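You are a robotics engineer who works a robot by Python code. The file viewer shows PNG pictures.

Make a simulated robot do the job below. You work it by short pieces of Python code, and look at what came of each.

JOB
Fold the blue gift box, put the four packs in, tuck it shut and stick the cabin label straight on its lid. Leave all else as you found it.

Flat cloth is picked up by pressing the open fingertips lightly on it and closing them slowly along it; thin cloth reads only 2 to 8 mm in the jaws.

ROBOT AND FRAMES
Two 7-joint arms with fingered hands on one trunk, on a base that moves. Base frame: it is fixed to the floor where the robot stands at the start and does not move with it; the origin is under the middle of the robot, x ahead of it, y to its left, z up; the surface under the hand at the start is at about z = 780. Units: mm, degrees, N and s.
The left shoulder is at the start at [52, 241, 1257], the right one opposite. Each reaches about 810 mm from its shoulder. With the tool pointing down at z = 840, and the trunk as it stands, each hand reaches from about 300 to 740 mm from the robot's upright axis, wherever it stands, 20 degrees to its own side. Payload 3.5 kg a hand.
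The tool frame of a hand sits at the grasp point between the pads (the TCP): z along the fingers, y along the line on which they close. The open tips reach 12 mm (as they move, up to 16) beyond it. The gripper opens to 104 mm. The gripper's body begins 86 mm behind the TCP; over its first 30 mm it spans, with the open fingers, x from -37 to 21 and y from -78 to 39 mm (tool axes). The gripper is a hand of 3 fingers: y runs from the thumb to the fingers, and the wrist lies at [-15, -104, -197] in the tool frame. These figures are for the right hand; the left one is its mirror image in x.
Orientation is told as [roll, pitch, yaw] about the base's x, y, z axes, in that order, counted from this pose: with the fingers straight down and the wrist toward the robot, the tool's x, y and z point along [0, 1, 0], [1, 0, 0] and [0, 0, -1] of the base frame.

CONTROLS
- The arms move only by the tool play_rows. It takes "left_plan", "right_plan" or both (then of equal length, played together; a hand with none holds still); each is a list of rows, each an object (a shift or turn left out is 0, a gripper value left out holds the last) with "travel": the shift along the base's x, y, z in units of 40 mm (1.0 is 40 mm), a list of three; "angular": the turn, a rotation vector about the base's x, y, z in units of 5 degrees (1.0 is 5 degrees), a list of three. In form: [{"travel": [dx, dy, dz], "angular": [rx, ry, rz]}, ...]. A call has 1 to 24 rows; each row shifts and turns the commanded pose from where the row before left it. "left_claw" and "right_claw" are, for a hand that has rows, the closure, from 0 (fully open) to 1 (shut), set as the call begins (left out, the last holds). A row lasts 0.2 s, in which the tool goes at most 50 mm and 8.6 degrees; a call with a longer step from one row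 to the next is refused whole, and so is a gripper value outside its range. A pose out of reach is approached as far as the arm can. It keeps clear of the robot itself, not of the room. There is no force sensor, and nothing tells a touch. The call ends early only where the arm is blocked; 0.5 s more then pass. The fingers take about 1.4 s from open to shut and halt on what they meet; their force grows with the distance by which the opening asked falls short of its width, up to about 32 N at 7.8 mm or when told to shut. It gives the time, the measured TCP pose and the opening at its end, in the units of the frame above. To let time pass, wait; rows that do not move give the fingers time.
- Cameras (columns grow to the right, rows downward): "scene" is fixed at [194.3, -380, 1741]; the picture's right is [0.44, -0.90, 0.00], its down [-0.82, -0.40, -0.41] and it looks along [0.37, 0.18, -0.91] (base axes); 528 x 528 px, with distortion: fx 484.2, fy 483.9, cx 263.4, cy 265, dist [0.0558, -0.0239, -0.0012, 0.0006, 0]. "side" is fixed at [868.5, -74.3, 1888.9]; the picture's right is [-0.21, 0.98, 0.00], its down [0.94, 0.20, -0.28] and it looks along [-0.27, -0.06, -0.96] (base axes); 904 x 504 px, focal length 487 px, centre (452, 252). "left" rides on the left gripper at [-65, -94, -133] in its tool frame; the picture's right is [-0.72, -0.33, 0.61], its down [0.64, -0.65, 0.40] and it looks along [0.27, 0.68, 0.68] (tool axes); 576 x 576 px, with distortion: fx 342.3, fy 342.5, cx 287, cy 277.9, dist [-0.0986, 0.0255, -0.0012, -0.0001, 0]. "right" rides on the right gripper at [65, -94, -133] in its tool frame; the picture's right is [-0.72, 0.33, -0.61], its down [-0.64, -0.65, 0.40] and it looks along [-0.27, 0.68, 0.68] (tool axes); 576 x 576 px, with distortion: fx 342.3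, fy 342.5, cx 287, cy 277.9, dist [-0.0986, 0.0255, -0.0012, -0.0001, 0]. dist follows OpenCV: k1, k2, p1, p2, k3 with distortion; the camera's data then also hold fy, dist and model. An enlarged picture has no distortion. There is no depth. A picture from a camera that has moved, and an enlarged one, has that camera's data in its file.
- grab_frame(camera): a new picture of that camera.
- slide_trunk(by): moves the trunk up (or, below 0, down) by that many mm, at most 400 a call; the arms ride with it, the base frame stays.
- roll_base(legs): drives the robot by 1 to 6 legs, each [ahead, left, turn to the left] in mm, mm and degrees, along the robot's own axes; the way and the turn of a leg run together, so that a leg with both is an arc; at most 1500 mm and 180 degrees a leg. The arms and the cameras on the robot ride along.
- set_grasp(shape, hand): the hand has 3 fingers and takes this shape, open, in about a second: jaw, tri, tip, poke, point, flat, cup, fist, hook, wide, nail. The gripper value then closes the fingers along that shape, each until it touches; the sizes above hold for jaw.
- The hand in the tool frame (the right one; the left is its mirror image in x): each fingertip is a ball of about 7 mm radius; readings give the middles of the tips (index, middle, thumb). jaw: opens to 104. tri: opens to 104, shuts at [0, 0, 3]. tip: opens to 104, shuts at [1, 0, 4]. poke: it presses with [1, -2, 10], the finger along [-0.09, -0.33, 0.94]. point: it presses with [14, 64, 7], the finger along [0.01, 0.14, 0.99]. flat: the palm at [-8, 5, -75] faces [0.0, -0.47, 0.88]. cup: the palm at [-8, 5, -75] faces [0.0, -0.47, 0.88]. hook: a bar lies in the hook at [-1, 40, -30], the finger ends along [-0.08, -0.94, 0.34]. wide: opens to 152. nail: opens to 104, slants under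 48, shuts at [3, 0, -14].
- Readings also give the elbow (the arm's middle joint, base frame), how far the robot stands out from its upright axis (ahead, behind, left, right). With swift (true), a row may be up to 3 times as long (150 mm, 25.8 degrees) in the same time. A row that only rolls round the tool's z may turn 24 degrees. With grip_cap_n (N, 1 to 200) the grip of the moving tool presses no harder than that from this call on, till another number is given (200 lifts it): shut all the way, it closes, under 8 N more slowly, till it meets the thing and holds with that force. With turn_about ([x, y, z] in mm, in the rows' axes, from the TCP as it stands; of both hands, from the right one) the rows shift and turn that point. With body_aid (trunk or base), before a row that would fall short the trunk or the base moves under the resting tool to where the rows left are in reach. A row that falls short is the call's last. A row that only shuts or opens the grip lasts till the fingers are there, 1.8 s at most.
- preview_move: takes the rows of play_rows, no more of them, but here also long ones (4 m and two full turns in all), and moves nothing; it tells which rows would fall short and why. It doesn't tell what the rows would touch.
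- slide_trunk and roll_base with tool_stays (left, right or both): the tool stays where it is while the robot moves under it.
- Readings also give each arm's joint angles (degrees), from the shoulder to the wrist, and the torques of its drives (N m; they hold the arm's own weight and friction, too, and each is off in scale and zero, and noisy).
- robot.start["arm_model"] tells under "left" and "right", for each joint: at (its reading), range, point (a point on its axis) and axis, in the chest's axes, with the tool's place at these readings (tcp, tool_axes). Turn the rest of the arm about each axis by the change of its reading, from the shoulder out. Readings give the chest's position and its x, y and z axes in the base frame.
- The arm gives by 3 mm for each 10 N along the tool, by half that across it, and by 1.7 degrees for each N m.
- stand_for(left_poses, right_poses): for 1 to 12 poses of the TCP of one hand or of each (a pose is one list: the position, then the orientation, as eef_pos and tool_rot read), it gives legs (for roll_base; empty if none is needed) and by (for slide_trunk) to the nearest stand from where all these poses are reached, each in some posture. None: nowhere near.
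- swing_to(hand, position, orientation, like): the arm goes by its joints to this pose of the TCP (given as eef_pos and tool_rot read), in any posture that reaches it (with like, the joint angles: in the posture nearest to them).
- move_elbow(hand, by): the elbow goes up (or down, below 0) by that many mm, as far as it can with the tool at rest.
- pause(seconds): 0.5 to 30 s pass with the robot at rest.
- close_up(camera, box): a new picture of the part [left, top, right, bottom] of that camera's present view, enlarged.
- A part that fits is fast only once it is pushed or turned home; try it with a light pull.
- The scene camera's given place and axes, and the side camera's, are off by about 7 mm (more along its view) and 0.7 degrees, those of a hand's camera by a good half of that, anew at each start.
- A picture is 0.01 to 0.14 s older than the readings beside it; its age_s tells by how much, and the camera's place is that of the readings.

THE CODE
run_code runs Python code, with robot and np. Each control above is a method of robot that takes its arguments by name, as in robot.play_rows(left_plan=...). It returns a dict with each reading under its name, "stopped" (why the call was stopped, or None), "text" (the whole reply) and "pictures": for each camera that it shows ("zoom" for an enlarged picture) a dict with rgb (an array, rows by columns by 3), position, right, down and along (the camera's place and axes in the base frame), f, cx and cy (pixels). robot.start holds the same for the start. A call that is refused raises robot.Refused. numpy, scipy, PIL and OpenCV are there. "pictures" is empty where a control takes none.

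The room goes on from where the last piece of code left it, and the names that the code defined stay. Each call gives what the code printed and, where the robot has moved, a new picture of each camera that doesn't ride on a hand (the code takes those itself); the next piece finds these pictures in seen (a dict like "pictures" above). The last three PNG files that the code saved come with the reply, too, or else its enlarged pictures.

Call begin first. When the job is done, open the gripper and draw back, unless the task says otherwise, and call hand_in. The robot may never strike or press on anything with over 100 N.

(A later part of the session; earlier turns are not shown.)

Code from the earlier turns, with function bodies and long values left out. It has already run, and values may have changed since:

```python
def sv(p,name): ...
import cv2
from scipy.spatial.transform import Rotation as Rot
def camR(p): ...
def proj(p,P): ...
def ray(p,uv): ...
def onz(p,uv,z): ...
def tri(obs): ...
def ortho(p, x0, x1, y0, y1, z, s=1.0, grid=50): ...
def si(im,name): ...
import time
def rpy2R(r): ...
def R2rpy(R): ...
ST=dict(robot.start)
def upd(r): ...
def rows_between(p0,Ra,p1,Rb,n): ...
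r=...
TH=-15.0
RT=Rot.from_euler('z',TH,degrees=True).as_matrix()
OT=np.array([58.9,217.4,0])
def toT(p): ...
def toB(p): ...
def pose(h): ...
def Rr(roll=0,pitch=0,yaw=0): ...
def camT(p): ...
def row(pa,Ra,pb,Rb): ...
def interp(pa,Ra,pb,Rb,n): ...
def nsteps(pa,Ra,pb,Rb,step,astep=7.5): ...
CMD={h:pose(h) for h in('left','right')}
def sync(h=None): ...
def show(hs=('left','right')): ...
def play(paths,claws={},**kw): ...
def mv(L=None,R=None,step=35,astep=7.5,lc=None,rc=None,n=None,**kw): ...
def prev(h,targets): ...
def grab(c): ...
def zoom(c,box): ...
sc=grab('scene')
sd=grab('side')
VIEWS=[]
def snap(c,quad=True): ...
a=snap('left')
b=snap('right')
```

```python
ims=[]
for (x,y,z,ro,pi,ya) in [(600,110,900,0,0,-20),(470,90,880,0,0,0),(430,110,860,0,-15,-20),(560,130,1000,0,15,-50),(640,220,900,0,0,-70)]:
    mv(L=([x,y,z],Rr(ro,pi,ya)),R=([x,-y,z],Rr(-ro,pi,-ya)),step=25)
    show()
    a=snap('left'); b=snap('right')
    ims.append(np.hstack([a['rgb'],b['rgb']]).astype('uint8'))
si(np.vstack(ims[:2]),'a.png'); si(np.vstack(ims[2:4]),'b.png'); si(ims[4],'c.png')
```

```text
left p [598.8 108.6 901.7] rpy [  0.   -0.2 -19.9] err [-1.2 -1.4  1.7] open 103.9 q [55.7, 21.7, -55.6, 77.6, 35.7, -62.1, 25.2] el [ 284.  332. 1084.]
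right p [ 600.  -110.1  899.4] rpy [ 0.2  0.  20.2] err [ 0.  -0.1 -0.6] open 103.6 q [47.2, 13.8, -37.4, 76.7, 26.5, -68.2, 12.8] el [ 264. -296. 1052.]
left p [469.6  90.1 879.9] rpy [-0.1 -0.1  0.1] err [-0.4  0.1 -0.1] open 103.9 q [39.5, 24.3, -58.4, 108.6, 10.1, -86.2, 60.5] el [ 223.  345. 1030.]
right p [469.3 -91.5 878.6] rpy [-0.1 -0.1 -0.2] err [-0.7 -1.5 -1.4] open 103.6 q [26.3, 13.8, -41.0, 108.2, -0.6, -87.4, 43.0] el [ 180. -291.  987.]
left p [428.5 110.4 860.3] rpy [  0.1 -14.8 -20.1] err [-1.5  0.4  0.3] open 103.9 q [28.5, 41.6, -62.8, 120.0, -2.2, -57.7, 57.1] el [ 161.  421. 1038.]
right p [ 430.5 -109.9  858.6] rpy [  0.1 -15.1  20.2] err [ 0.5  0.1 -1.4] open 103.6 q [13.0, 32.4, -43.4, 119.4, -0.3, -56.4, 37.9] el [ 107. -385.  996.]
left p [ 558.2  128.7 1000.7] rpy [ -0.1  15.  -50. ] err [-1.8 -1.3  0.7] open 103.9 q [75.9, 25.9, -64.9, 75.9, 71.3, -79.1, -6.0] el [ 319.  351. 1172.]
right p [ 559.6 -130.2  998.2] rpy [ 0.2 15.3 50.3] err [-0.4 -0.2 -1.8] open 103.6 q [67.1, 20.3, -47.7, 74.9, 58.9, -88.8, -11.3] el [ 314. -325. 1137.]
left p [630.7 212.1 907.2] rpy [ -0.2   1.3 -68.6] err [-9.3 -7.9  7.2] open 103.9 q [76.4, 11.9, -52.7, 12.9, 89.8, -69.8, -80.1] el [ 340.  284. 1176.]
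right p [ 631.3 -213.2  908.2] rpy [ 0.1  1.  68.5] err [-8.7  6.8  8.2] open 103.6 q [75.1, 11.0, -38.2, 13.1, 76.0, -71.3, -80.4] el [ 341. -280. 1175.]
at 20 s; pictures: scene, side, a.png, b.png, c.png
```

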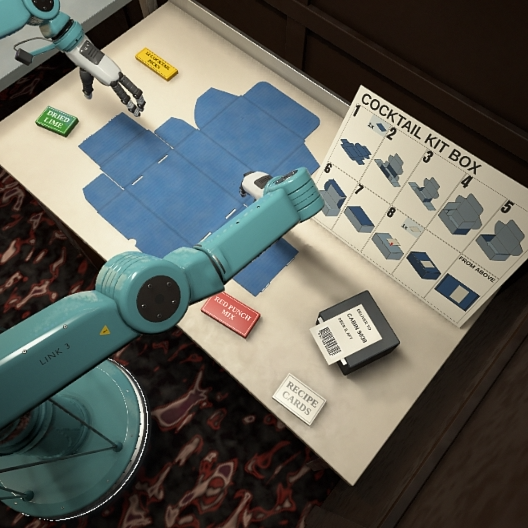

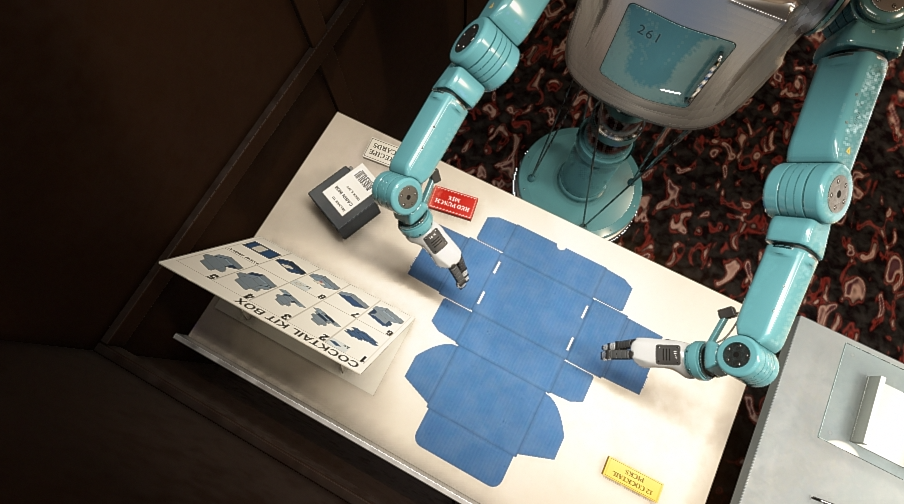

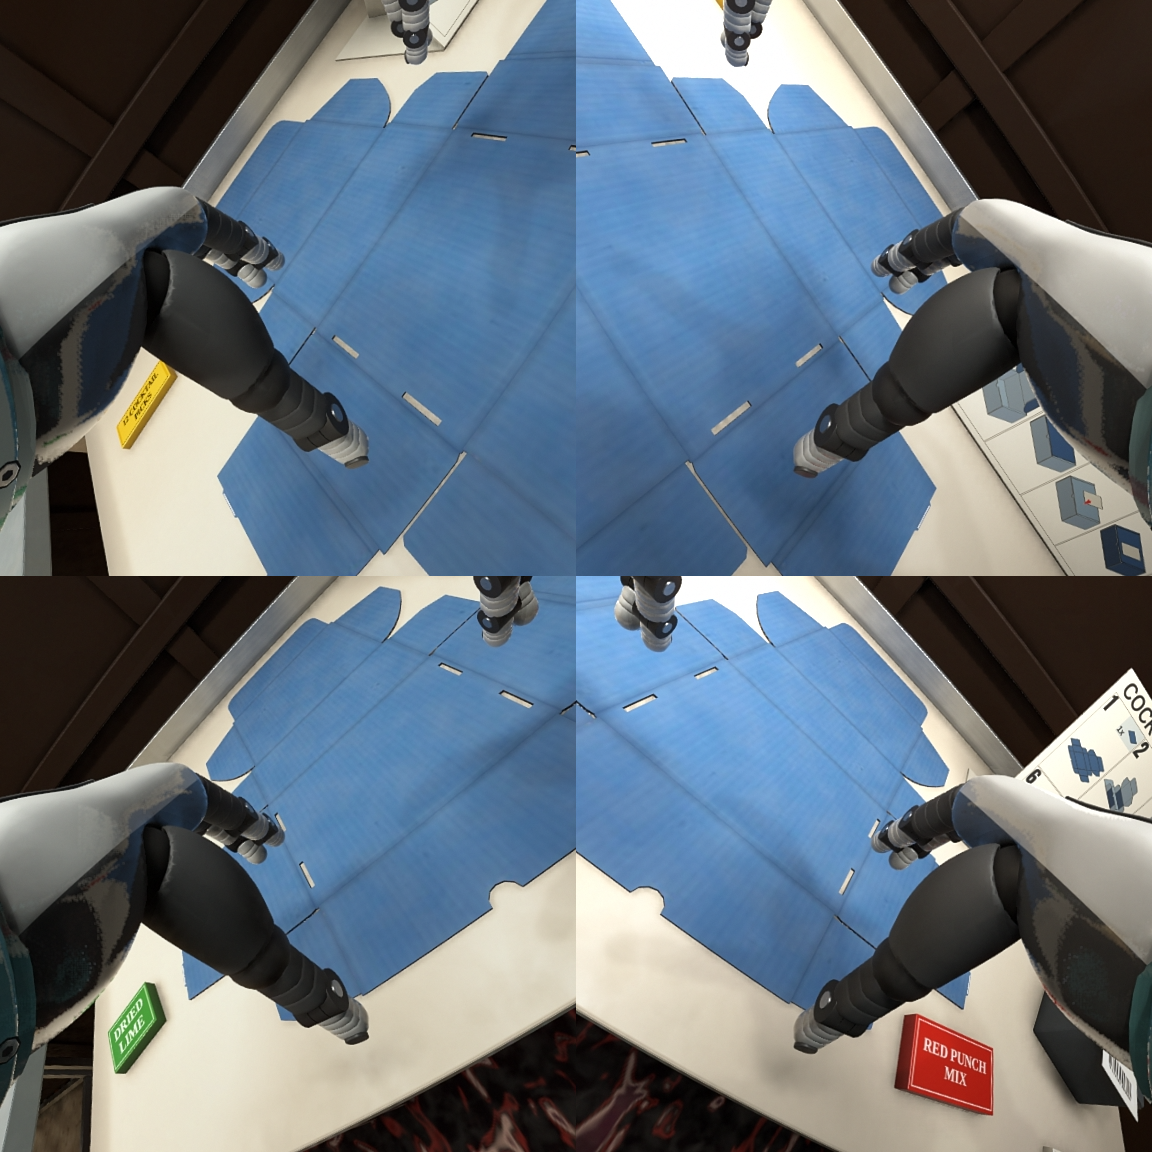

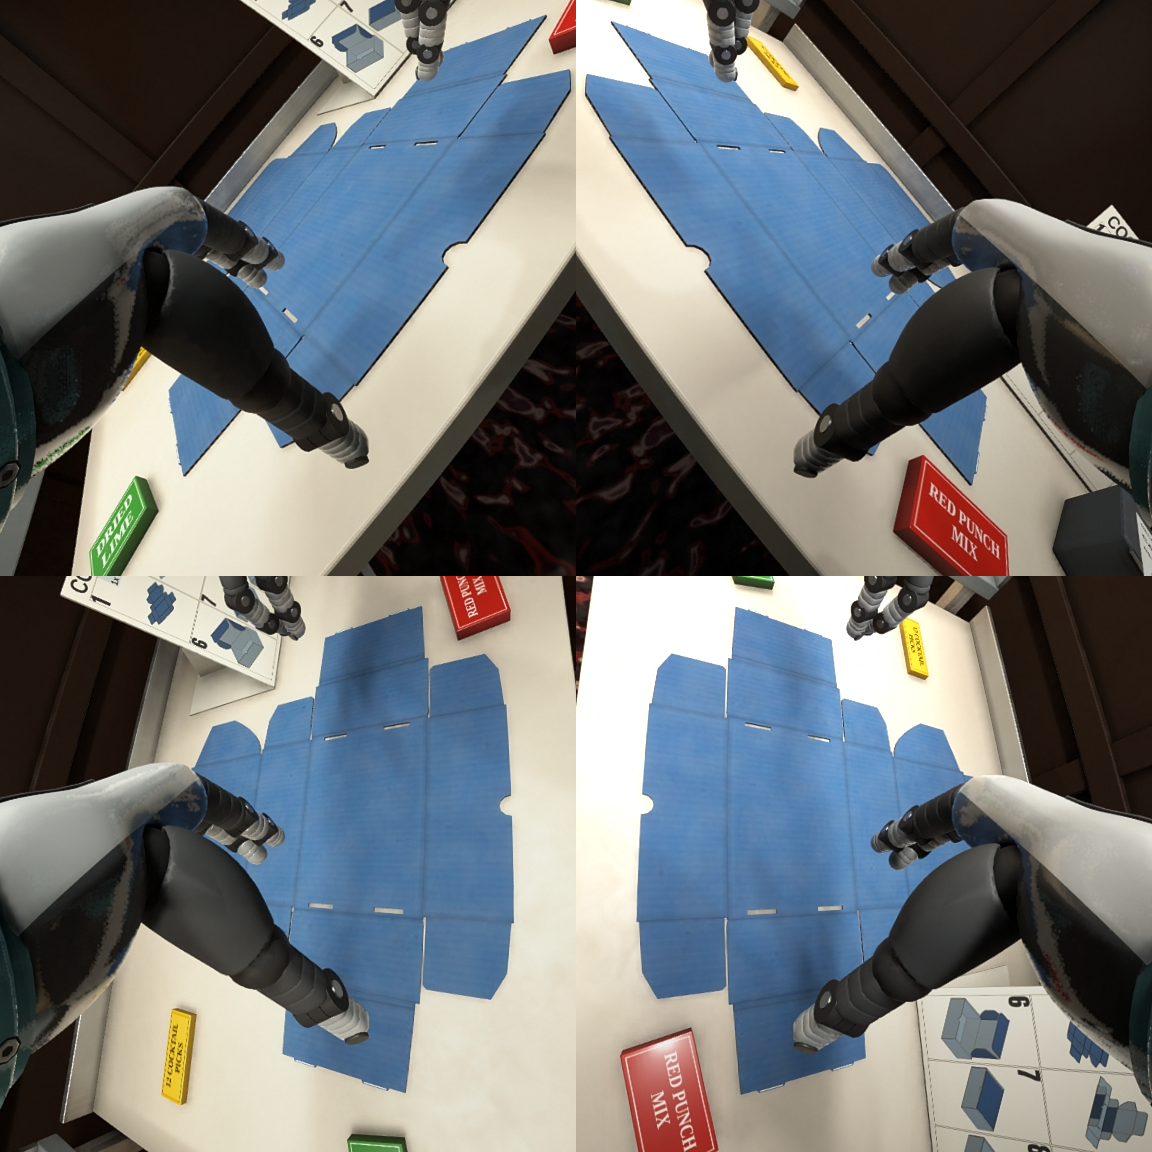

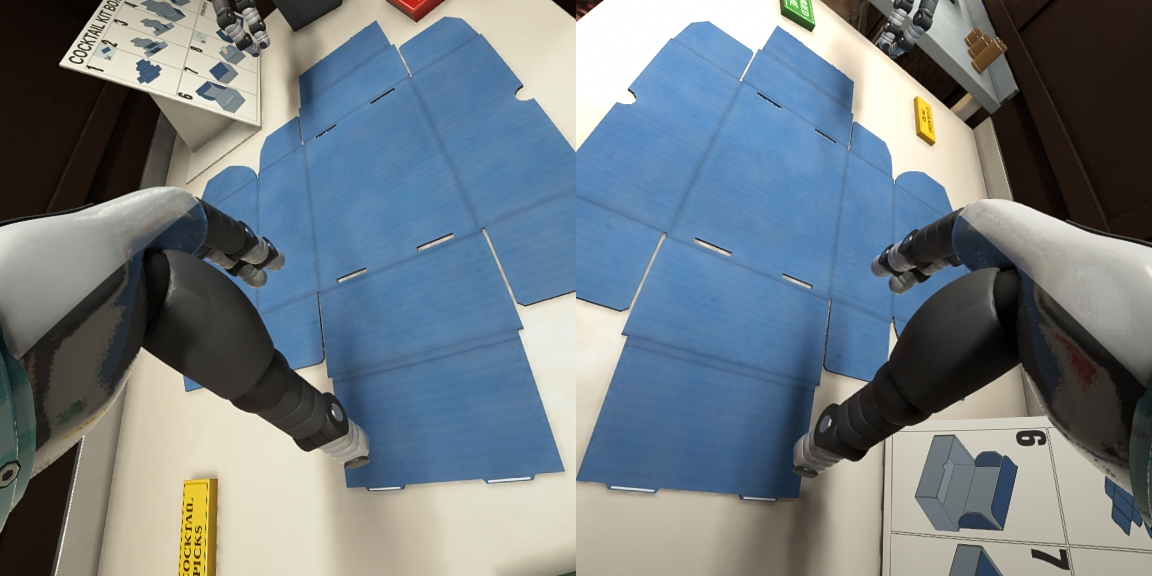

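```python
mv(L=([450,260,1000],Rr(0,0,-30)),R=([420,-260,1000],Rr(0,0,30)),step=25)
show()
a=snap('left'); b=snap('right')
ZS=zoom('side',[390,200,690,500]); ZC=zoom('scene',[60,60,340,340])
z1=zoom('side',[390,205,560,350]); 
z2=zoom('side',[395,320,590,495]); 
si(ortho(z1,430,780,-310,30,783,3,grid=10),'a.png')
si(ortho(z2,730,1010,-200,200,783,2.5,grid=20),'b.png')
```

```text
left p [ 442.   250.6 1006.7] rpy [ -0.2   1.1 -28.4] err [-8.  -9.4  6.7] open 103.9 q [53.9, 67.6, -52.8, 124.2, 62.6, -63.6, 25.1] el [ 162.  509. 1182.]
right p [ 410.5 -252.9 1004.8] rpy [-0.1  0.9 28.5] err [-9.5  7.1  4.8] open 103.6 q [28.6, 62.4, -24.4, 131.3, 58.5, -73.8, 21.3] el [ 131. -502. 1128.]
at 23 s; pictures: scene, side, a.png, b.png
```

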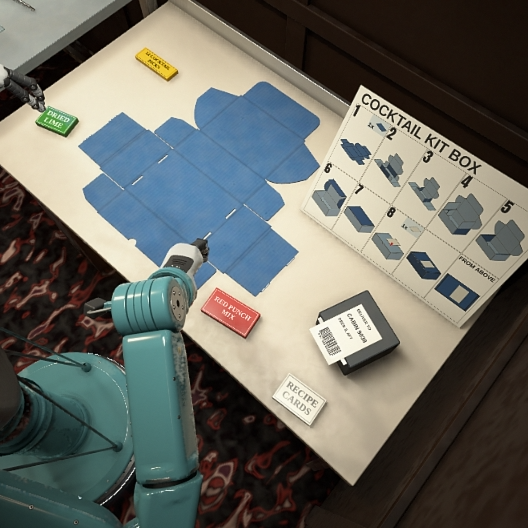

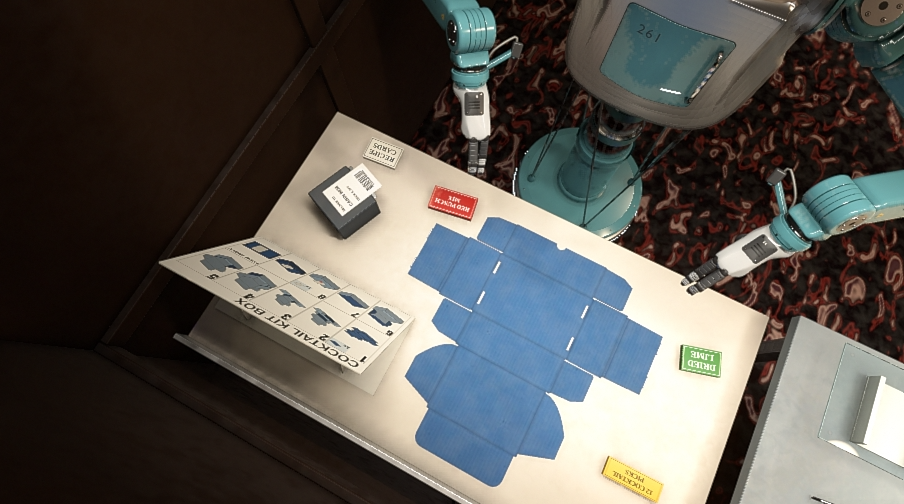

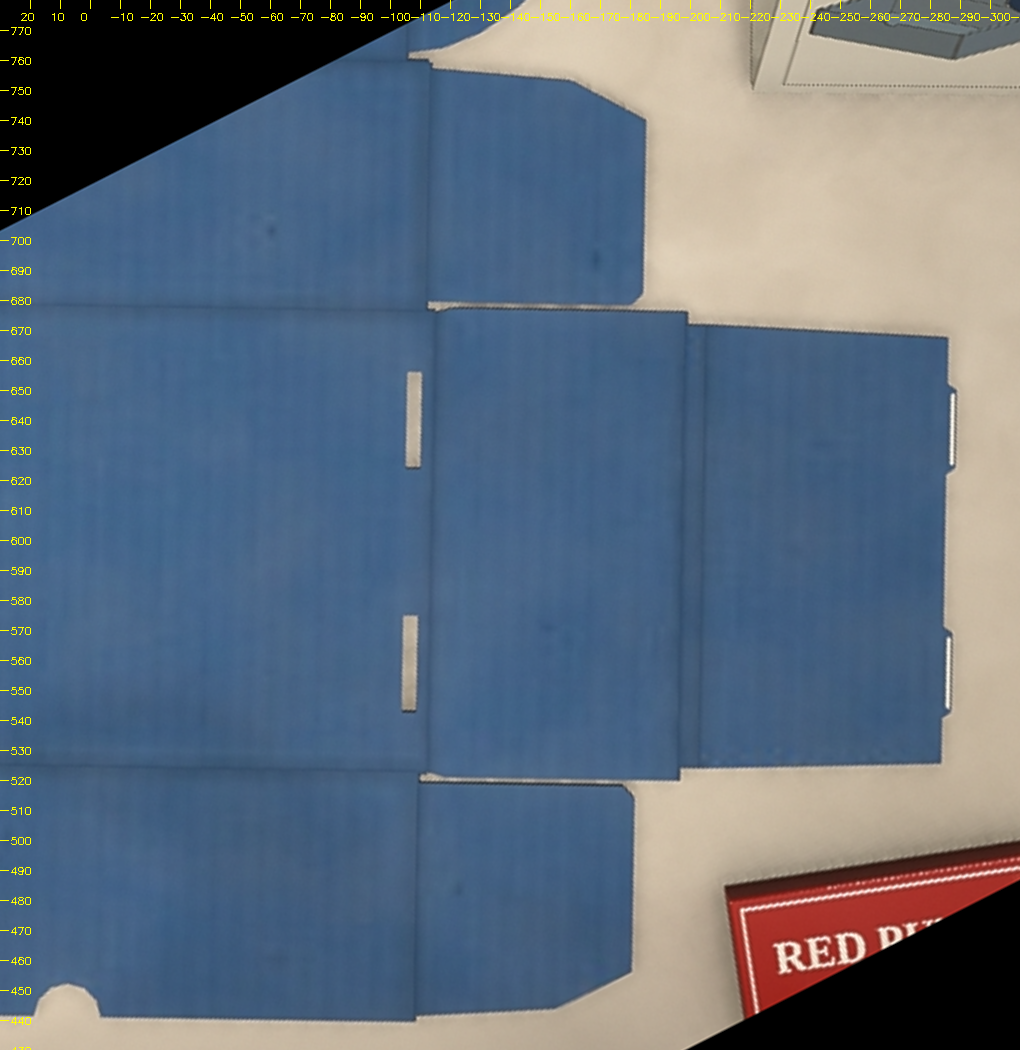

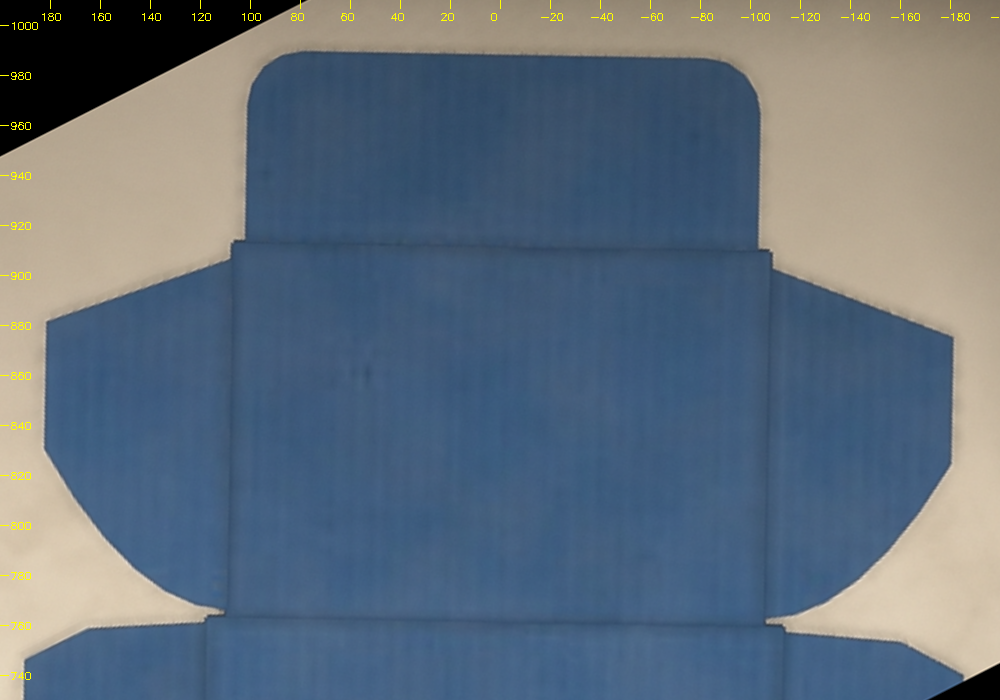

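```python
from scipy.optimize import least_squares
from scipy.ndimage import map_coordinates
sync()
DIM=dict(a=76.7,b=117.8,H=83.,be=115.3,E=72.5,Hs=84.,g=6.5,Hi=80.5,Ld=150.,bl=107.5,Du=74.,Tk=76.5,bt=102.3,s0=109.,s1=114.,sx0=24.5,sx1=56.5,aw=78.,ai=73.5,ai2=71.)
def panels(d):
    a,b,H,be,E=d['a'],d['b'],d['H'],d['be'],d['E']; P={}
    # name: parent, hinge point, fold direction (outward), polygon, list of free edges
    sl=[]
    for s in(1,-1):
        for t in(1,-1):
            q=[(t*d['sx0'],s*d['s0']),(t*d['sx1'],s*d['s0']),(t*d['sx1'],s*d['s1']),(t*d['sx0'],s*d['s1'])]
            sl.append(q)
    P['base']=(None,None,None,[(-a,-b),(a,-b),(a,b),(-a,b)],[]); P['_slots']=sl
    P['F']=('base',(-a,0),(-1,0),[(-a,be),(-a-H,be),(-a-H,11),(-a-H+8,8),(-a-H+11,0),(-a-H+8,-8),(-a-H,-11),(-a-H,-be),(-a,-be)],[1,6])
    P['B']=('base',(a,0),(1,0),[(a,be),(a+H,be),(a+H,-be),(a,-be)],[])
    x1=a+H; x2=x1+d['Ld']; bl=d['bl']; bt=d['bt']; x3=x2+d['Tk']
    P['lid']=('B',(x1,0),(1,0),[(x1,bl),(x2,bl),(x2,-bl),(x1,-bl)],[])
    P['T']=('lid',(x2,0),(1,0),[(x2,bt),(x3-22,bt),(x3-6.5,bt-6.5),(x3,bt-22),(x3,-bt+22),(x3-6.5,-bt+6.5),(x3-22,-bt),(x2,-bt)],[0,3,6])
    for s,n in((1,'L'),(-1,'R')):
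        for t,m in((-1,'F'),(1,'B')):
            P['e'+m+n]=(m,(0,s*be),(0,s),[(t*(a+3.3),s*be),(t*(a+3.3),s*(be+E-3.5)),(t*(a+7),s*(be+E)),(t*(a+H-18),s*(be+E)),(t*(a+H-5.5),s*(be+E-25)),(t*(a+H-2.5),s*be)],[2,3,4])
        y1=b+d['Hs']; y2=y1+d['g']; y3=y2+d['Hi']; aw,ai,ai2=d['aw'],d['ai'],d['ai2']
        P['S'+n]=('base',(0,s*b),(0,s),[(-aw,s*b),(-aw,s*y1),(aw,s*y1),(aw,s*b)],[])
        P['G'+n]=('S'+n,(0,s*y1),(0,s),[(-ai,s*y1),(-ai,s*y2),(ai,s*y2),(ai,s*y1)],[])
        P['I'+n]=('G'+n,(0,s*y2),(0,s),[(-ai,s*y2),(-ai2,s*y3),(-55,s*y3),(-53,s*(y3+3.5)),(-28,s*(y3+3.5)),(-26,s*y3),(26,s*y3),(28,s*(y3+3.5)),(53,s*(y3+3.5)),(55,s*y3),(ai2,s*y3),(ai,s*y2)],[0,1,5,9,10])
        Du=d['Du']
        P['D'+n]=('lid',(0,s*bl),(0,s),[(x1+2,s*bl),(x1+8,s*(bl+23)),(x1+24,s*(bl+43)),(x1+46,s*(bl+62)),(x1+66,s*(bl+Du)),(x1+117,s*(bl+Du)),(x2-7,s*bl)],[4,5])
    return P
ANG0={k:0. for k in ['F','B','lid','T','eFL','eFR','eBL','eBR','SL','SR','GL','GR','IL','IR','DL','DR']}
def frames(d,ang,bp,hz=0.0):
    P=panels(d); Fm={'base':(Rot.from_euler('xyz',[bp[4] if len(bp)>4 else 0,bp[5] if len(bp)>5 else 0,bp[3]],degrees=True).as_matrix(),np.array(bp[:3],float))}
    for k,v in P.items():
        if k in('base','_slots'): continue
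        Rp,tp=Fm[v[0]]; h=np.array([*v[1],hz]); o=np.array([*v[2],0.]); ax=np.cross(o,[0,0,1.])
        th=np.radians(ang[k]); K=np.array([[0,-ax[2],ax[1]],[ax[2],0,-ax[0]],[-ax[1],ax[0],0]]); Rh=np.eye(3)+np.sin(th)*K+(1-np.cos(th))*K@K
        Fm[k]=(Rp@Rh,tp+Rp@(h-Rh@h))
    return P,Fm
def edgesamples(d,ang,bp):
    P,Fm=frames(d,ang,bp); A=[];N=[]
    def add(k,p,q,cen,n,inv=False):
        p=np.array(p);q=np.array(q); t=(q-p)/np.linalg.norm(q-p); nn=np.array([t[1],-t[0]])
        if (nn@((p+q)/2-cen)<0)!=inv: nn=-nn
        R,tt=Fm[k]
        for f in np.linspace(.2,.8,n):
            A.append(R@np.array([*(p+(q-p)*f),0])+tt); N.append(np.r_[R@np.array([*t,0]),R@np.array([*nn,0])])
    for k,v in P.items():
        if k in('base','_slots'): continue
        pol=v[3]; cen=np.mean(pol,0)
        for i in v[4]: add(k,pol[i],pol[(i+1)%len(pol)],cen,5)
    for q in P['_slots']:
        for i in range(4): add('base',q[i],q[(i+1)%4],np.mean(q,0),3 if i%2==0 else 2,True)
    return np.array(A),np.array(N)
CAL={c:np.zeros(6) for c in('left','right','scene','side')}
def corr(p,cal=None,extra=None):
    c=(cal or CAL)[p['cam']]
    if extra is not None: c=c+extra
    Rc=camR(p); q=dict(p); q['position']=np.array(p['position'])+c[:3]@Rc
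    Rn=Rot.from_rotvec(c[3:],degrees=True).as_matrix().T@Rc
    q['right'],q['down'],q['along']=Rn
    return q
def blue(p):
    if 'bl' not in p:
        im=p['rgb'].astype(float); p['bl']=(im[...,2]-im[...,0]*1.15)
    return p['bl']
def findedges(p,A,N,rng):
    q=corr(p); uv=proj(q,A); tu=proj(q,A+N[:,:3])-uv; nu=proj(q,A+N[:,3:])-uv
    n=np.c_[tu[:,1],-tu[:,0]]; n/=np.linalg.norm(n,axis=1,keepdims=True); n*=np.sign((n*nu).sum(1))[:,None]
    b=blue(p); Hh,Ww=b.shape; out=[]
    dep=(A-q['position'])@q['along']
    for i in range(len(A)):
        if dep[i]<50 or np.linalg.norm((A[i]-q['position']))/dep[i]>1.7: continue
        rr=max(2.5,rng*q['f']/dep[i]); s=np.arange(-rr-2,rr+2,.25); pts=uv[i]+s[:,None]*n[i]
        if pts.min()<1 or pts[:,0].max()>Ww-2 or pts[:,1].max()>Hh-2: continue
        v=map_coordinates(b,[pts[:,1],pts[:,0]],order=1); lum=map_coordinates(p['rgb'][...,0].astype(float),[pts[:,1],pts[:,0]],order=1)
        top=np.percentile(v,85)
        if top<25: continue
        th=top*.42; c=np.where((v[:-1]>th)&(v[1:]<=th))[0]
        c=[j for j in c if lum[j:j+32].max()>120]
        if not len(c): continue
        j=min(c,key=lambda j:abs(s[j])); ss=s[j]+.25*(v[j]-th)/(v[j]-v[j+1])
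        out.append((i,uv[i]+ss*n[i],n[i]))
    return out
AV=VIEWS+[ZS,ZC,z1,z2]
ang=dict(ANG0); bp=np.array([604,2,783,-.8]); dim=dict(DIM)
def draw(p,d,ang,bp,im=None,col=(255,255,0),only=None,sc=1):
    q=corr(p); im=np.ascontiguousarray(p['rgb'].astype('uint8')) .copy() if im is None else im
    P,Fm=frames(d,ang,bp)
    for k,v in P.items():
        if k=='_slots': pols=v;R,t=Fm['base']
        else: pols=[v[3]];R,t=Fm[k]
        if only and k not in only: continue
        for pol in pols:
            X=np.c_[np.array(pol),np.zeros(len(pol))]@R.T+t
            for i in range(len(X)):
                seg=np.linspace(X[i],X[(i+1)%len(X)],8); dd=(seg-q['position']); dep=dd@q['along']
                ok=(dep>20)&(np.linalg.norm(dd,axis=1)<1.75*dep)
                if ok.sum()>1: cv2.polylines(im,[(proj(q,seg[ok])*16).astype('int32')],False,col,1,cv2.LINE_AA,4)
    return im
si(np.vstack([np.hstack([draw(p,dim,ang,bp) for p in VIEWS[2:4]]),np.hstack([draw(p,dim,ang,bp) for p in VIEWS[12:14]])]),'a.png')
```

```text
at 23 s; pictures: a.png
```

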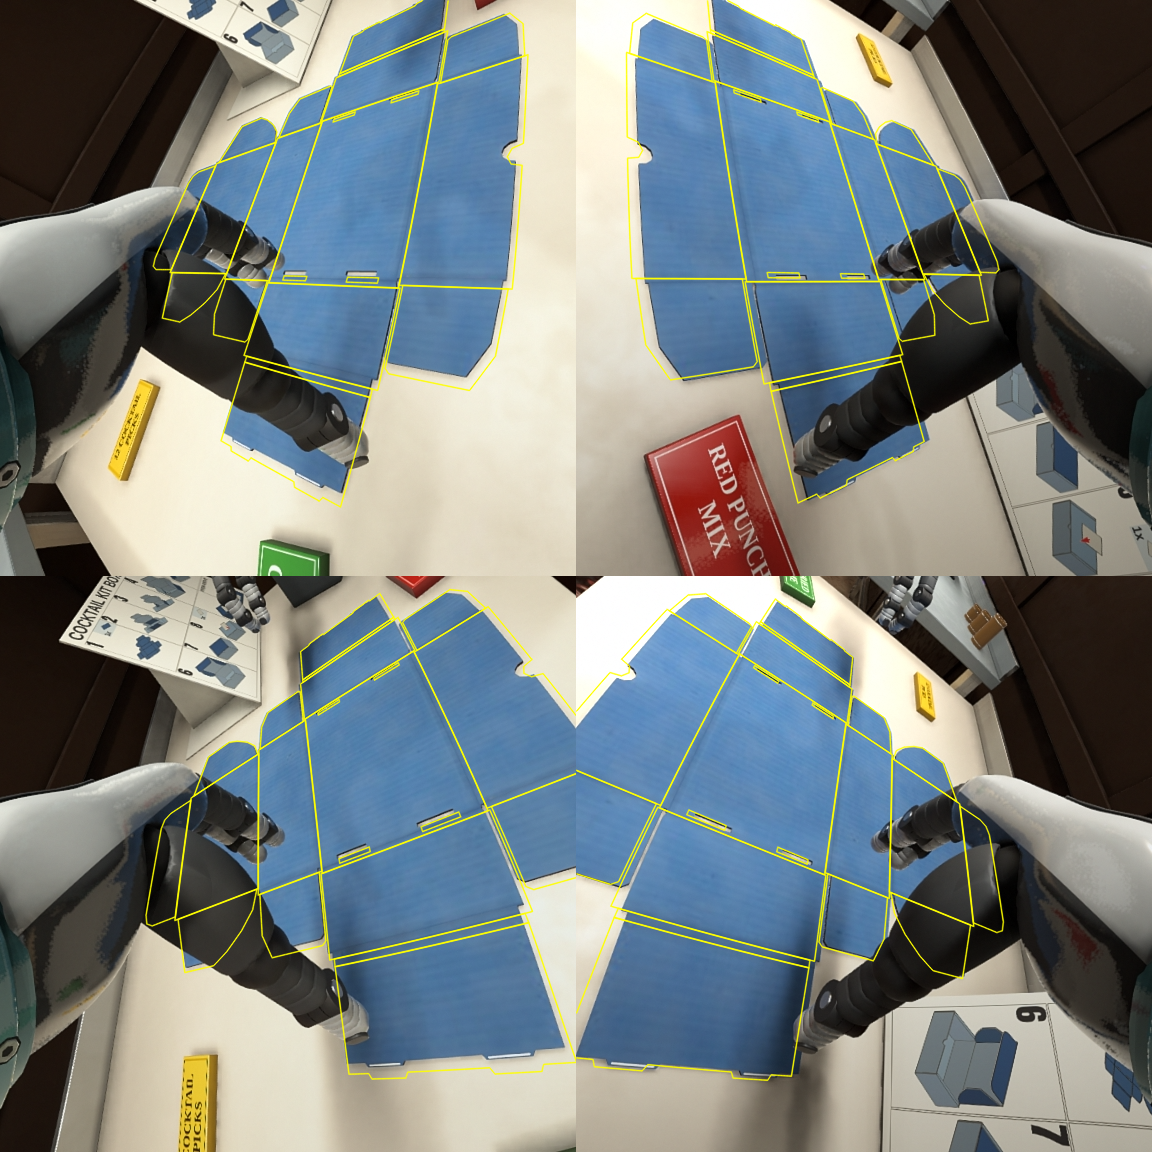

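```python
dk=['a','b','H','be','E','Hs','Hi','Ld','Du','Tk','bt','s0','s1','sx0','sx1','ai','ai2']
ak=['F','B','lid','T','eFL','eFR','eBL','eBR','SL','SR','IL','IR','DL','DR']
cams=['left','right','scene','side']
nv=len(VIEWS)
def unpack(x):
    d=dict(DIM); i=0
    for k in dk: d[k]=x[i]; i+=1
    an=dict(ANG0)
    for k in ak: an[k]=x[i]; i+=1
    b=x[i:i+4]; i+=4
    cal={}
    for c in cams: cal[c]=x[i:i+6]; i+=6
    ex=x[i:].reshape(-1,6)
    return d,an,b,cal,ex
x=np.r_[[DIM[k] for k in dk],np.zeros(len(ak)),[606,1,782,-.8],np.zeros(24),np.zeros(6*nv)]
xp=x.copy()
sig=np.r_[[1.5]*len(dk),[8]*len(ak),[30,30,10,3],[3,3,3,.4,.4,.4]*2,[6,6,9,.7,.7,.7]*2,[.4,.4,.4,.1,.1,.1]*nv]
t0=time.time()
for rng,ls in((12,3),(6,1.5),(3,.7),(2,.5)):
    d,an,b,cal,ex=unpack(x); CAL.update(cal); A,N=edgesamples(d,an,b)
    OB=[]
    for p in AV:
        o=findedges(p,A,N,rng); OB.append((np.array([a[0] for a in o]),np.array([a[1] for a in o]),np.array([a[2] for a in o])))
    def res(x):
        d,an,b,cal,ex=unpack(x); A,N=edgesamples(d,an,b); rs=[]
        for j,(p,(ii,uv,n)) in enumerate(zip(AV,OB)):
            if len(ii)==0: continue
            q=corr(p,cal,ex[j] if j<nv else None); e=((proj(q,A[ii])-uv)*n).sum(1)
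            rs.append(np.sign(e)*np.sqrt(np.log1p((e/ls)**2))*1.0)
        return np.r_[np.concatenate(rs),(x-xp)/sig]
    s=least_squares(res,x,max_nfev=6,x_scale=sig); x=s.x
    print(rng,[len(o[0]) for o in OB],np.median(abs(s.fun)),time.time()-t0)
dim,ang,bp,cal,ex=unpack(x); CAL.update(cal)
print({k:round(v,1) for k,v in dim.items()}); print({k:round(v,1) for k,v in ang.items()}); print(bp); print({k:v.round(2) for k,v in cal.items()}); print(abs(ex).max(0))
si(np.vstack([np.hstack([draw(p,dim,ang,bp) for p in VIEWS[2:4]]),np.hstack([draw(p,dim,ang,bp) for p in VIEWS[12:14]])]),'a.png')
si(draw(ZS,dim,ang,bp),'b.png');si(draw(ZC,dim,ang,bp),'c.png')
```

```text
12 [129, 137, 133, 133, 80, 83, 96, 88, 115, 125, 138, 146, 102, 123, 157, 169, 182, 122, 89, 78] 0.07780373786112013 11.739390134811401
6 [137, 148, 139, 145, 84, 90, 105, 105, 135, 135, 151, 149, 113, 124, 169, 173, 195, 174, 103, 82] 0.112857491901296 23.778214931488037
3 [137, 148, 140, 143, 82, 88, 105, 103, 134, 140, 150, 148, 112, 124, 169, 173, 195, 174, 103, 83] 0.1840861176887118 34.352580308914185
2 [136, 148, 140, 141, 84, 88, 105, 99, 139, 141, 149, 148, 112, 125, 169, 173, 195, 174, 103, 83] 0.23418499292075332 46.503244161605835
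{'a': np.float64(76.4), 'b': np.float64(117.7), 'H': np.float64(82.7), 'be': np.float64(117.2), 'E': np.float64(69.7), 'Hs': np.float64(83.9), 'g': 6.5, 'Hi': np.float64(80.4), 'Ld': np.float64(149.9), 'bl': 107.5, 'Du': np.float64(72.8), 'Tk': np.float64(76.5), 'bt': np.float64(101.6), 's0': np.float64(108.9), 's1': np.float64(114.7), 'sx0': np.float64(24.5), 'sx1': np.float64(56.5), 'aw': 78.0, 'ai': np.float64(73.1), 'ai2': np.float64(70.1)}
{'F': np.float64(0.0), 'B': np.float64(0.2), 'lid': np.float64(-0.2), 'T': np.float64(-0.1), 'eFL': np.float64(-0.2), 'eFR': np.float64(-0.2), 'eBL': np.float64(-0.1), 'eBR': np.float64(0.1), 'SL': np.float64(0.2), 'SR': np.float64(0.1), 'GL': 0.0, 'GR': 0.0, 'IL': np.float64(-0.4), 'IR': np.float64(-0.2), 'DL': np.float64(-0.0), 'DR': np.float64(-0.1)}
[ 6.05991614e+02 -6.68661091e-01  7.83738042e+02 -5.85855530e-01]
{'left': array([-1.  ,  3.88, -5.79,  0.13,  0.07, -0.05]), 'right': array([-1.05, -0.66, -6.28, -0.11, -0.06,  0.08]), 'scene': array([-8.49,  1.05, -3.32, -0.21, -0.04, -0.  ]), 'side': array([-3.96,  1.92,  0.52, -0.03, -0.18, -0.34])}
[0.78655981 0.89164764 0.89003084 0.1355106  0.14570077 0.11263924]
at 23 s; pictures: a.png, b.png, c.png
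```

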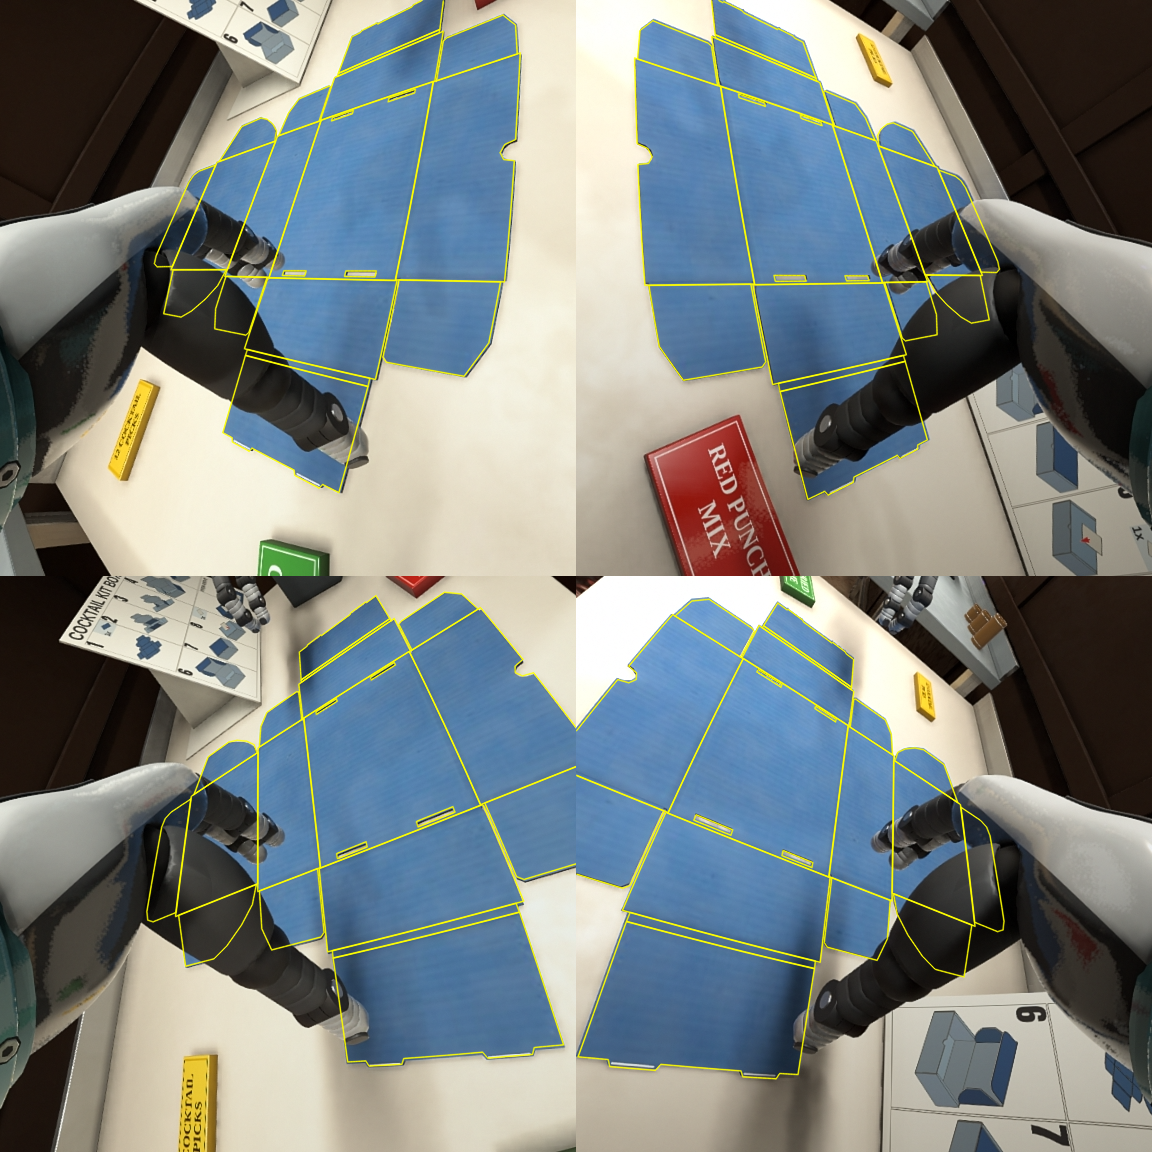

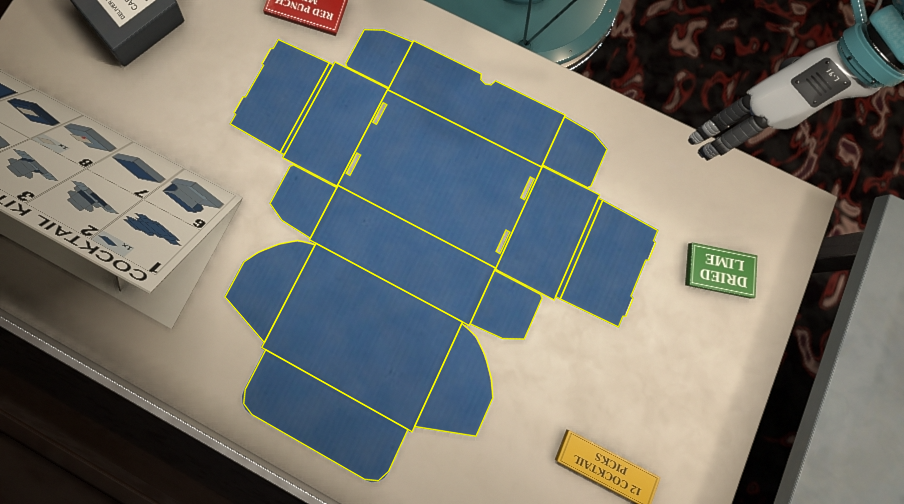

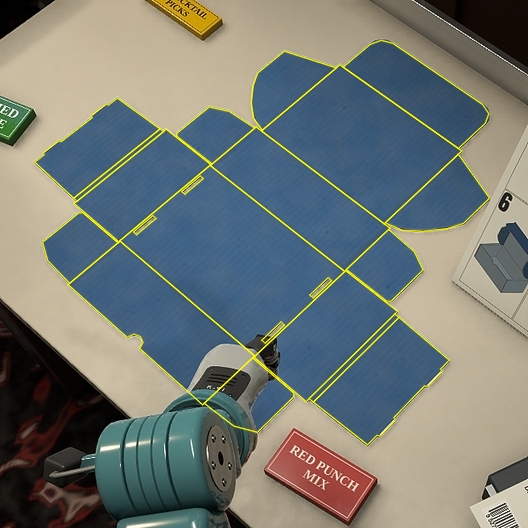

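```python
dim['E']=dim['E']+dim['be']-115.3; dim['be']=115.3
print(prev('right',[([520,-120,1020],Rr(90,0,-45))]))
mv(R=([520,-120,1020],Rr(90,0,-45)),step=25); show()
def zoomat(c,P,half):
    p=corr(BASEC[c]) if c in BASEC else corr(grab(c))
    uv=proj(p,P)[0]; dep=(np.array(P)-p['position'])@p['along']; r=half*p['f']/dep
    Hh,Ww=p['rgb'].shape[:2]; rx=r*Ww/Hh if False else r
    box=[max(0,uv[0]-rx),max(0,uv[1]-r),min(Ww,uv[0]+rx),min(Hh,uv[1]+r)]
    return zoom(c,box)
BASEC={'scene':sc,'side':sd}
def toolortho(p,h,y0=-140,y1=130,z0=-220,z1=40,s=2,x=0):
    pp,R=pose(h); q=corr(p); W=int((y1-y0)*s);Hh=int((z1-z0)*s)
    uu,vv=np.meshgrid(np.arange(W),np.arange(Hh)); Pt=np.stack([np.full(W*Hh,x),y0+uu.ravel()/s,z0+vv.ravel()/s],1)@R.T+pp
    m=proj(q,Pt).astype('float32').reshape(Hh,W,2); im=cv2.remap(p['rgb'].astype('uint8'),m[...,0],m[...,1],cv2.INTER_CUBIC)
    for y in range(int(np.ceil(y0/20))*20,y1,20):
        for z in range(int(np.ceil(z0/20))*20,z1,20): cv2.circle(im,(int((y-y0)*s),int((z-z0)*s)),1,(255,255,0) if (y or z) else (255,0,0),-1)
        cv2.putText(im,str(y),(int((y-y0)*s)-10,10),0,0.3,(255,255,0),1)
    for z in range(int(np.ceil(z0/20))*20,z1,20): cv2.putText(im,str(z),(0,int((z-z0)*s)+3),0,0.3,(255,255,0),1)
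    for t in ST[h+'_fingertips']: cv2.circle(im,(int((t[1]-y0)*s),int((t[2]-z0)*s)),int(7*s),(255,0,0),1)
    return im
def claw(h,v,n=1,**kw): return play({h:[CMD[h]]*n},{h:v},**kw)
def shape(h,s):
    r=upd(robot.set_grasp(shape=s,hand=h)); return r
pp,R=pose('right'); ims=[]
for s,v in(('jaw',0),('jaw',1),('nail',0),('nail',.65),('nail',1),('point',0)):
    if ST['right_shape']!=s: shape('right',s)
    claw('right',v); print(s,v,ST['right_opening'],ST['right_fingertips'])
    ims.append(toolortho(zoomat('side',pp+R@[0,-10,-80],170),'right'))
si(np.vstack([np.hstack(ims[:3]),np.hstack(ims[3:])]),'a.png')
```

```text
every row is in reach
right fingertips at the last pose, as now bent (base frame): [[564.0, -83.0, 1027.0], [566.0, -84.0, 1010.0], [504.0, 17.0, 1021.0]]
left p [ 442.5  250.7 1006.9] rpy [ -0.2   1.2 -28.5] err [0.5 0.  0.2] open 103.9 q [54.0, 67.4, -52.8, 123.9, 62.8, -63.7, 24.8] el [ 165.  511. 1180.]
right p [ 521.9 -120.6 1021.3] rpy [ 90.1  -0.2 -44.7] err [ 1.9 -0.6  1.3] open 103.6 q [0.5, 11.8, -19.5, 114.1, -36.1, -21.4, 133.7] el [  55. -293.  959.]
jaw 0 103.6 [[6.6, 58.2, 3.2], [-11.0, 58.9, 3.7], [-0.1, -59.3, 0.9]]
jaw 1 0.0 [[5.6, 4.6, 4.7], [-11.4, 3.4, 3.8], [0.5, -7.1, 3.5]]
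nail 0 101.5 [[-0.1, 57.1, 2.5], [-8.7, -3.4, -46.7], [0.4, -60.0, 1.5]]
nail 0.65 36.0 [[2.0, 24.4, -14.0], [-8.7, -3.4, -46.7], [0.3, -26.2, -14.9]]
nail 1 0.0 [[3.7, 4.3, -13.1], [-7.4, -3.8, -47.3], [0.5, -6.6, -15.5]]
point 0 96.4 [[13.1, 62.0, 0.5], [-10.3, -6.9, -56.6], [17.9, 31.3, -26.7]]
at 39 s; pictures: scene, side, a.png
```

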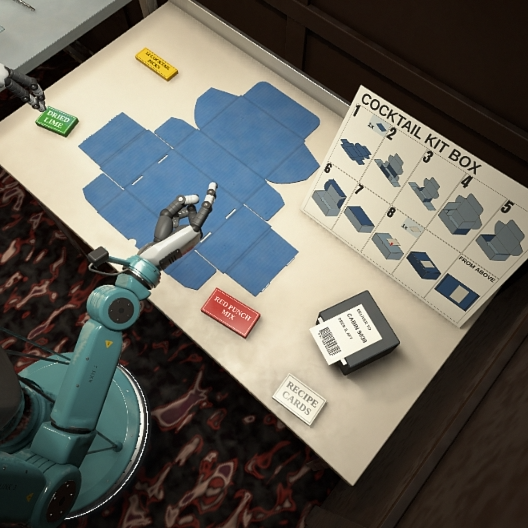

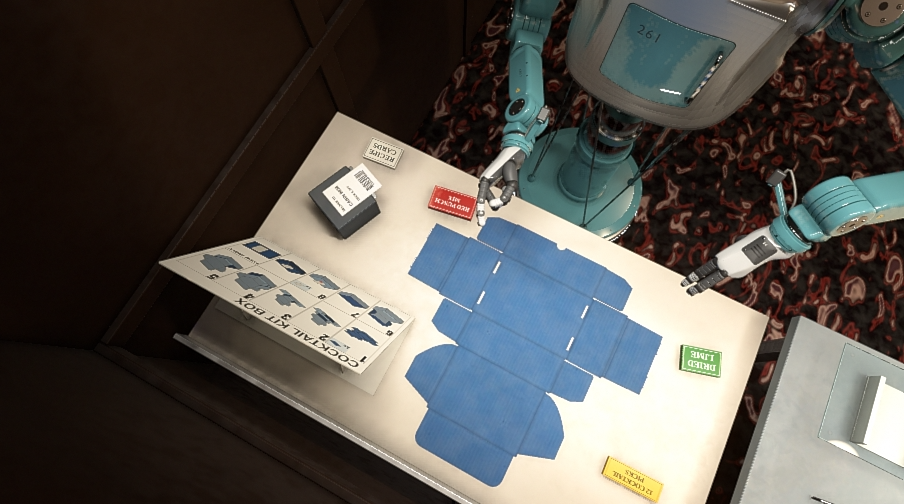

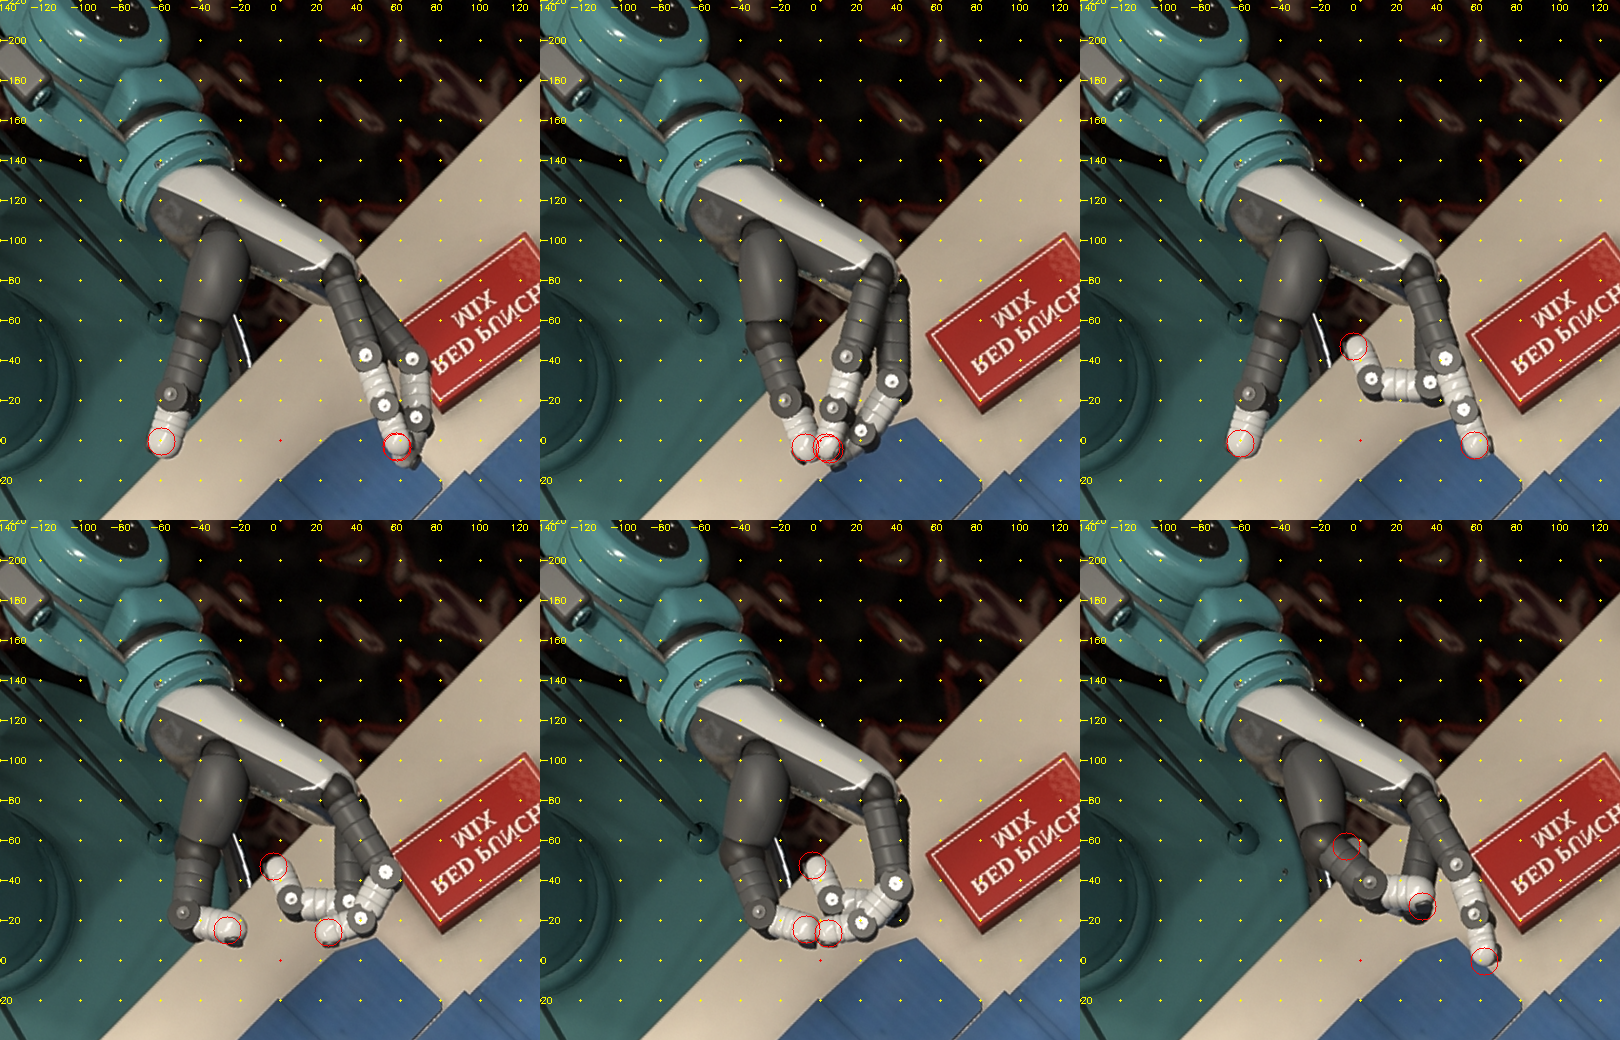

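```python
ims=[]
for s,v in(('poke',0),('flat',0),('hook',0),('tip',.8),('jaw',.7),('nail',.56)):
    if ST['right_shape']!=s: shape('right',s)
    claw('right',v); print(s,v,ST['right_opening'],ST['right_fingertips'])
    ims.append(toolortho(zoomat('side',pp+R@[0,-10,-80],170),'right'))
si(np.vstack([np.hstack(ims[:3]),np.hstack(ims[3:])]),'a.png')
si(toolortho(zoomat('side',pp+R@[0,0,-20],70),'right',-70,70,-60,10,8),'b.png')
z=zoomat('right',pp+R@[0,0,-15],55); sv(z,'c.png')
```

```text
poke 0 0.0 [[2.8, -0.1, 2.5], [-9.6, -3.9, -47.4], [6.4, -3.1, -39.8]]
flat 0 0.0 [[11.1, 93.1, -20.7], [-12.0, 105.6, -18.4], [40.2, 56.6, -47.3]]
hook 0 40.1 [[8.1, 33.2, -16.2], [-10.7, 37.8, -11.2], [49.0, 48.6, -42.2]]
tip 0.8 21.4 [[1.3, 11.0, 1.8], [-9.0, -4.8, -47.3], [1.0, -12.8, 0.9]]
jaw 0.7 29.8 [[5.6, 20.5, 4.0], [-11.7, 22.4, 3.7], [0.0, -21.9, 3.3]]
nail 0.56 45.1 [[0.8, 29.0, -14.1], [-9.2, -4.1, -47.3], [1.2, -31.0, -14.7]]
at 53 s; pictures: scene, side, a.png, b.png, c.png
```

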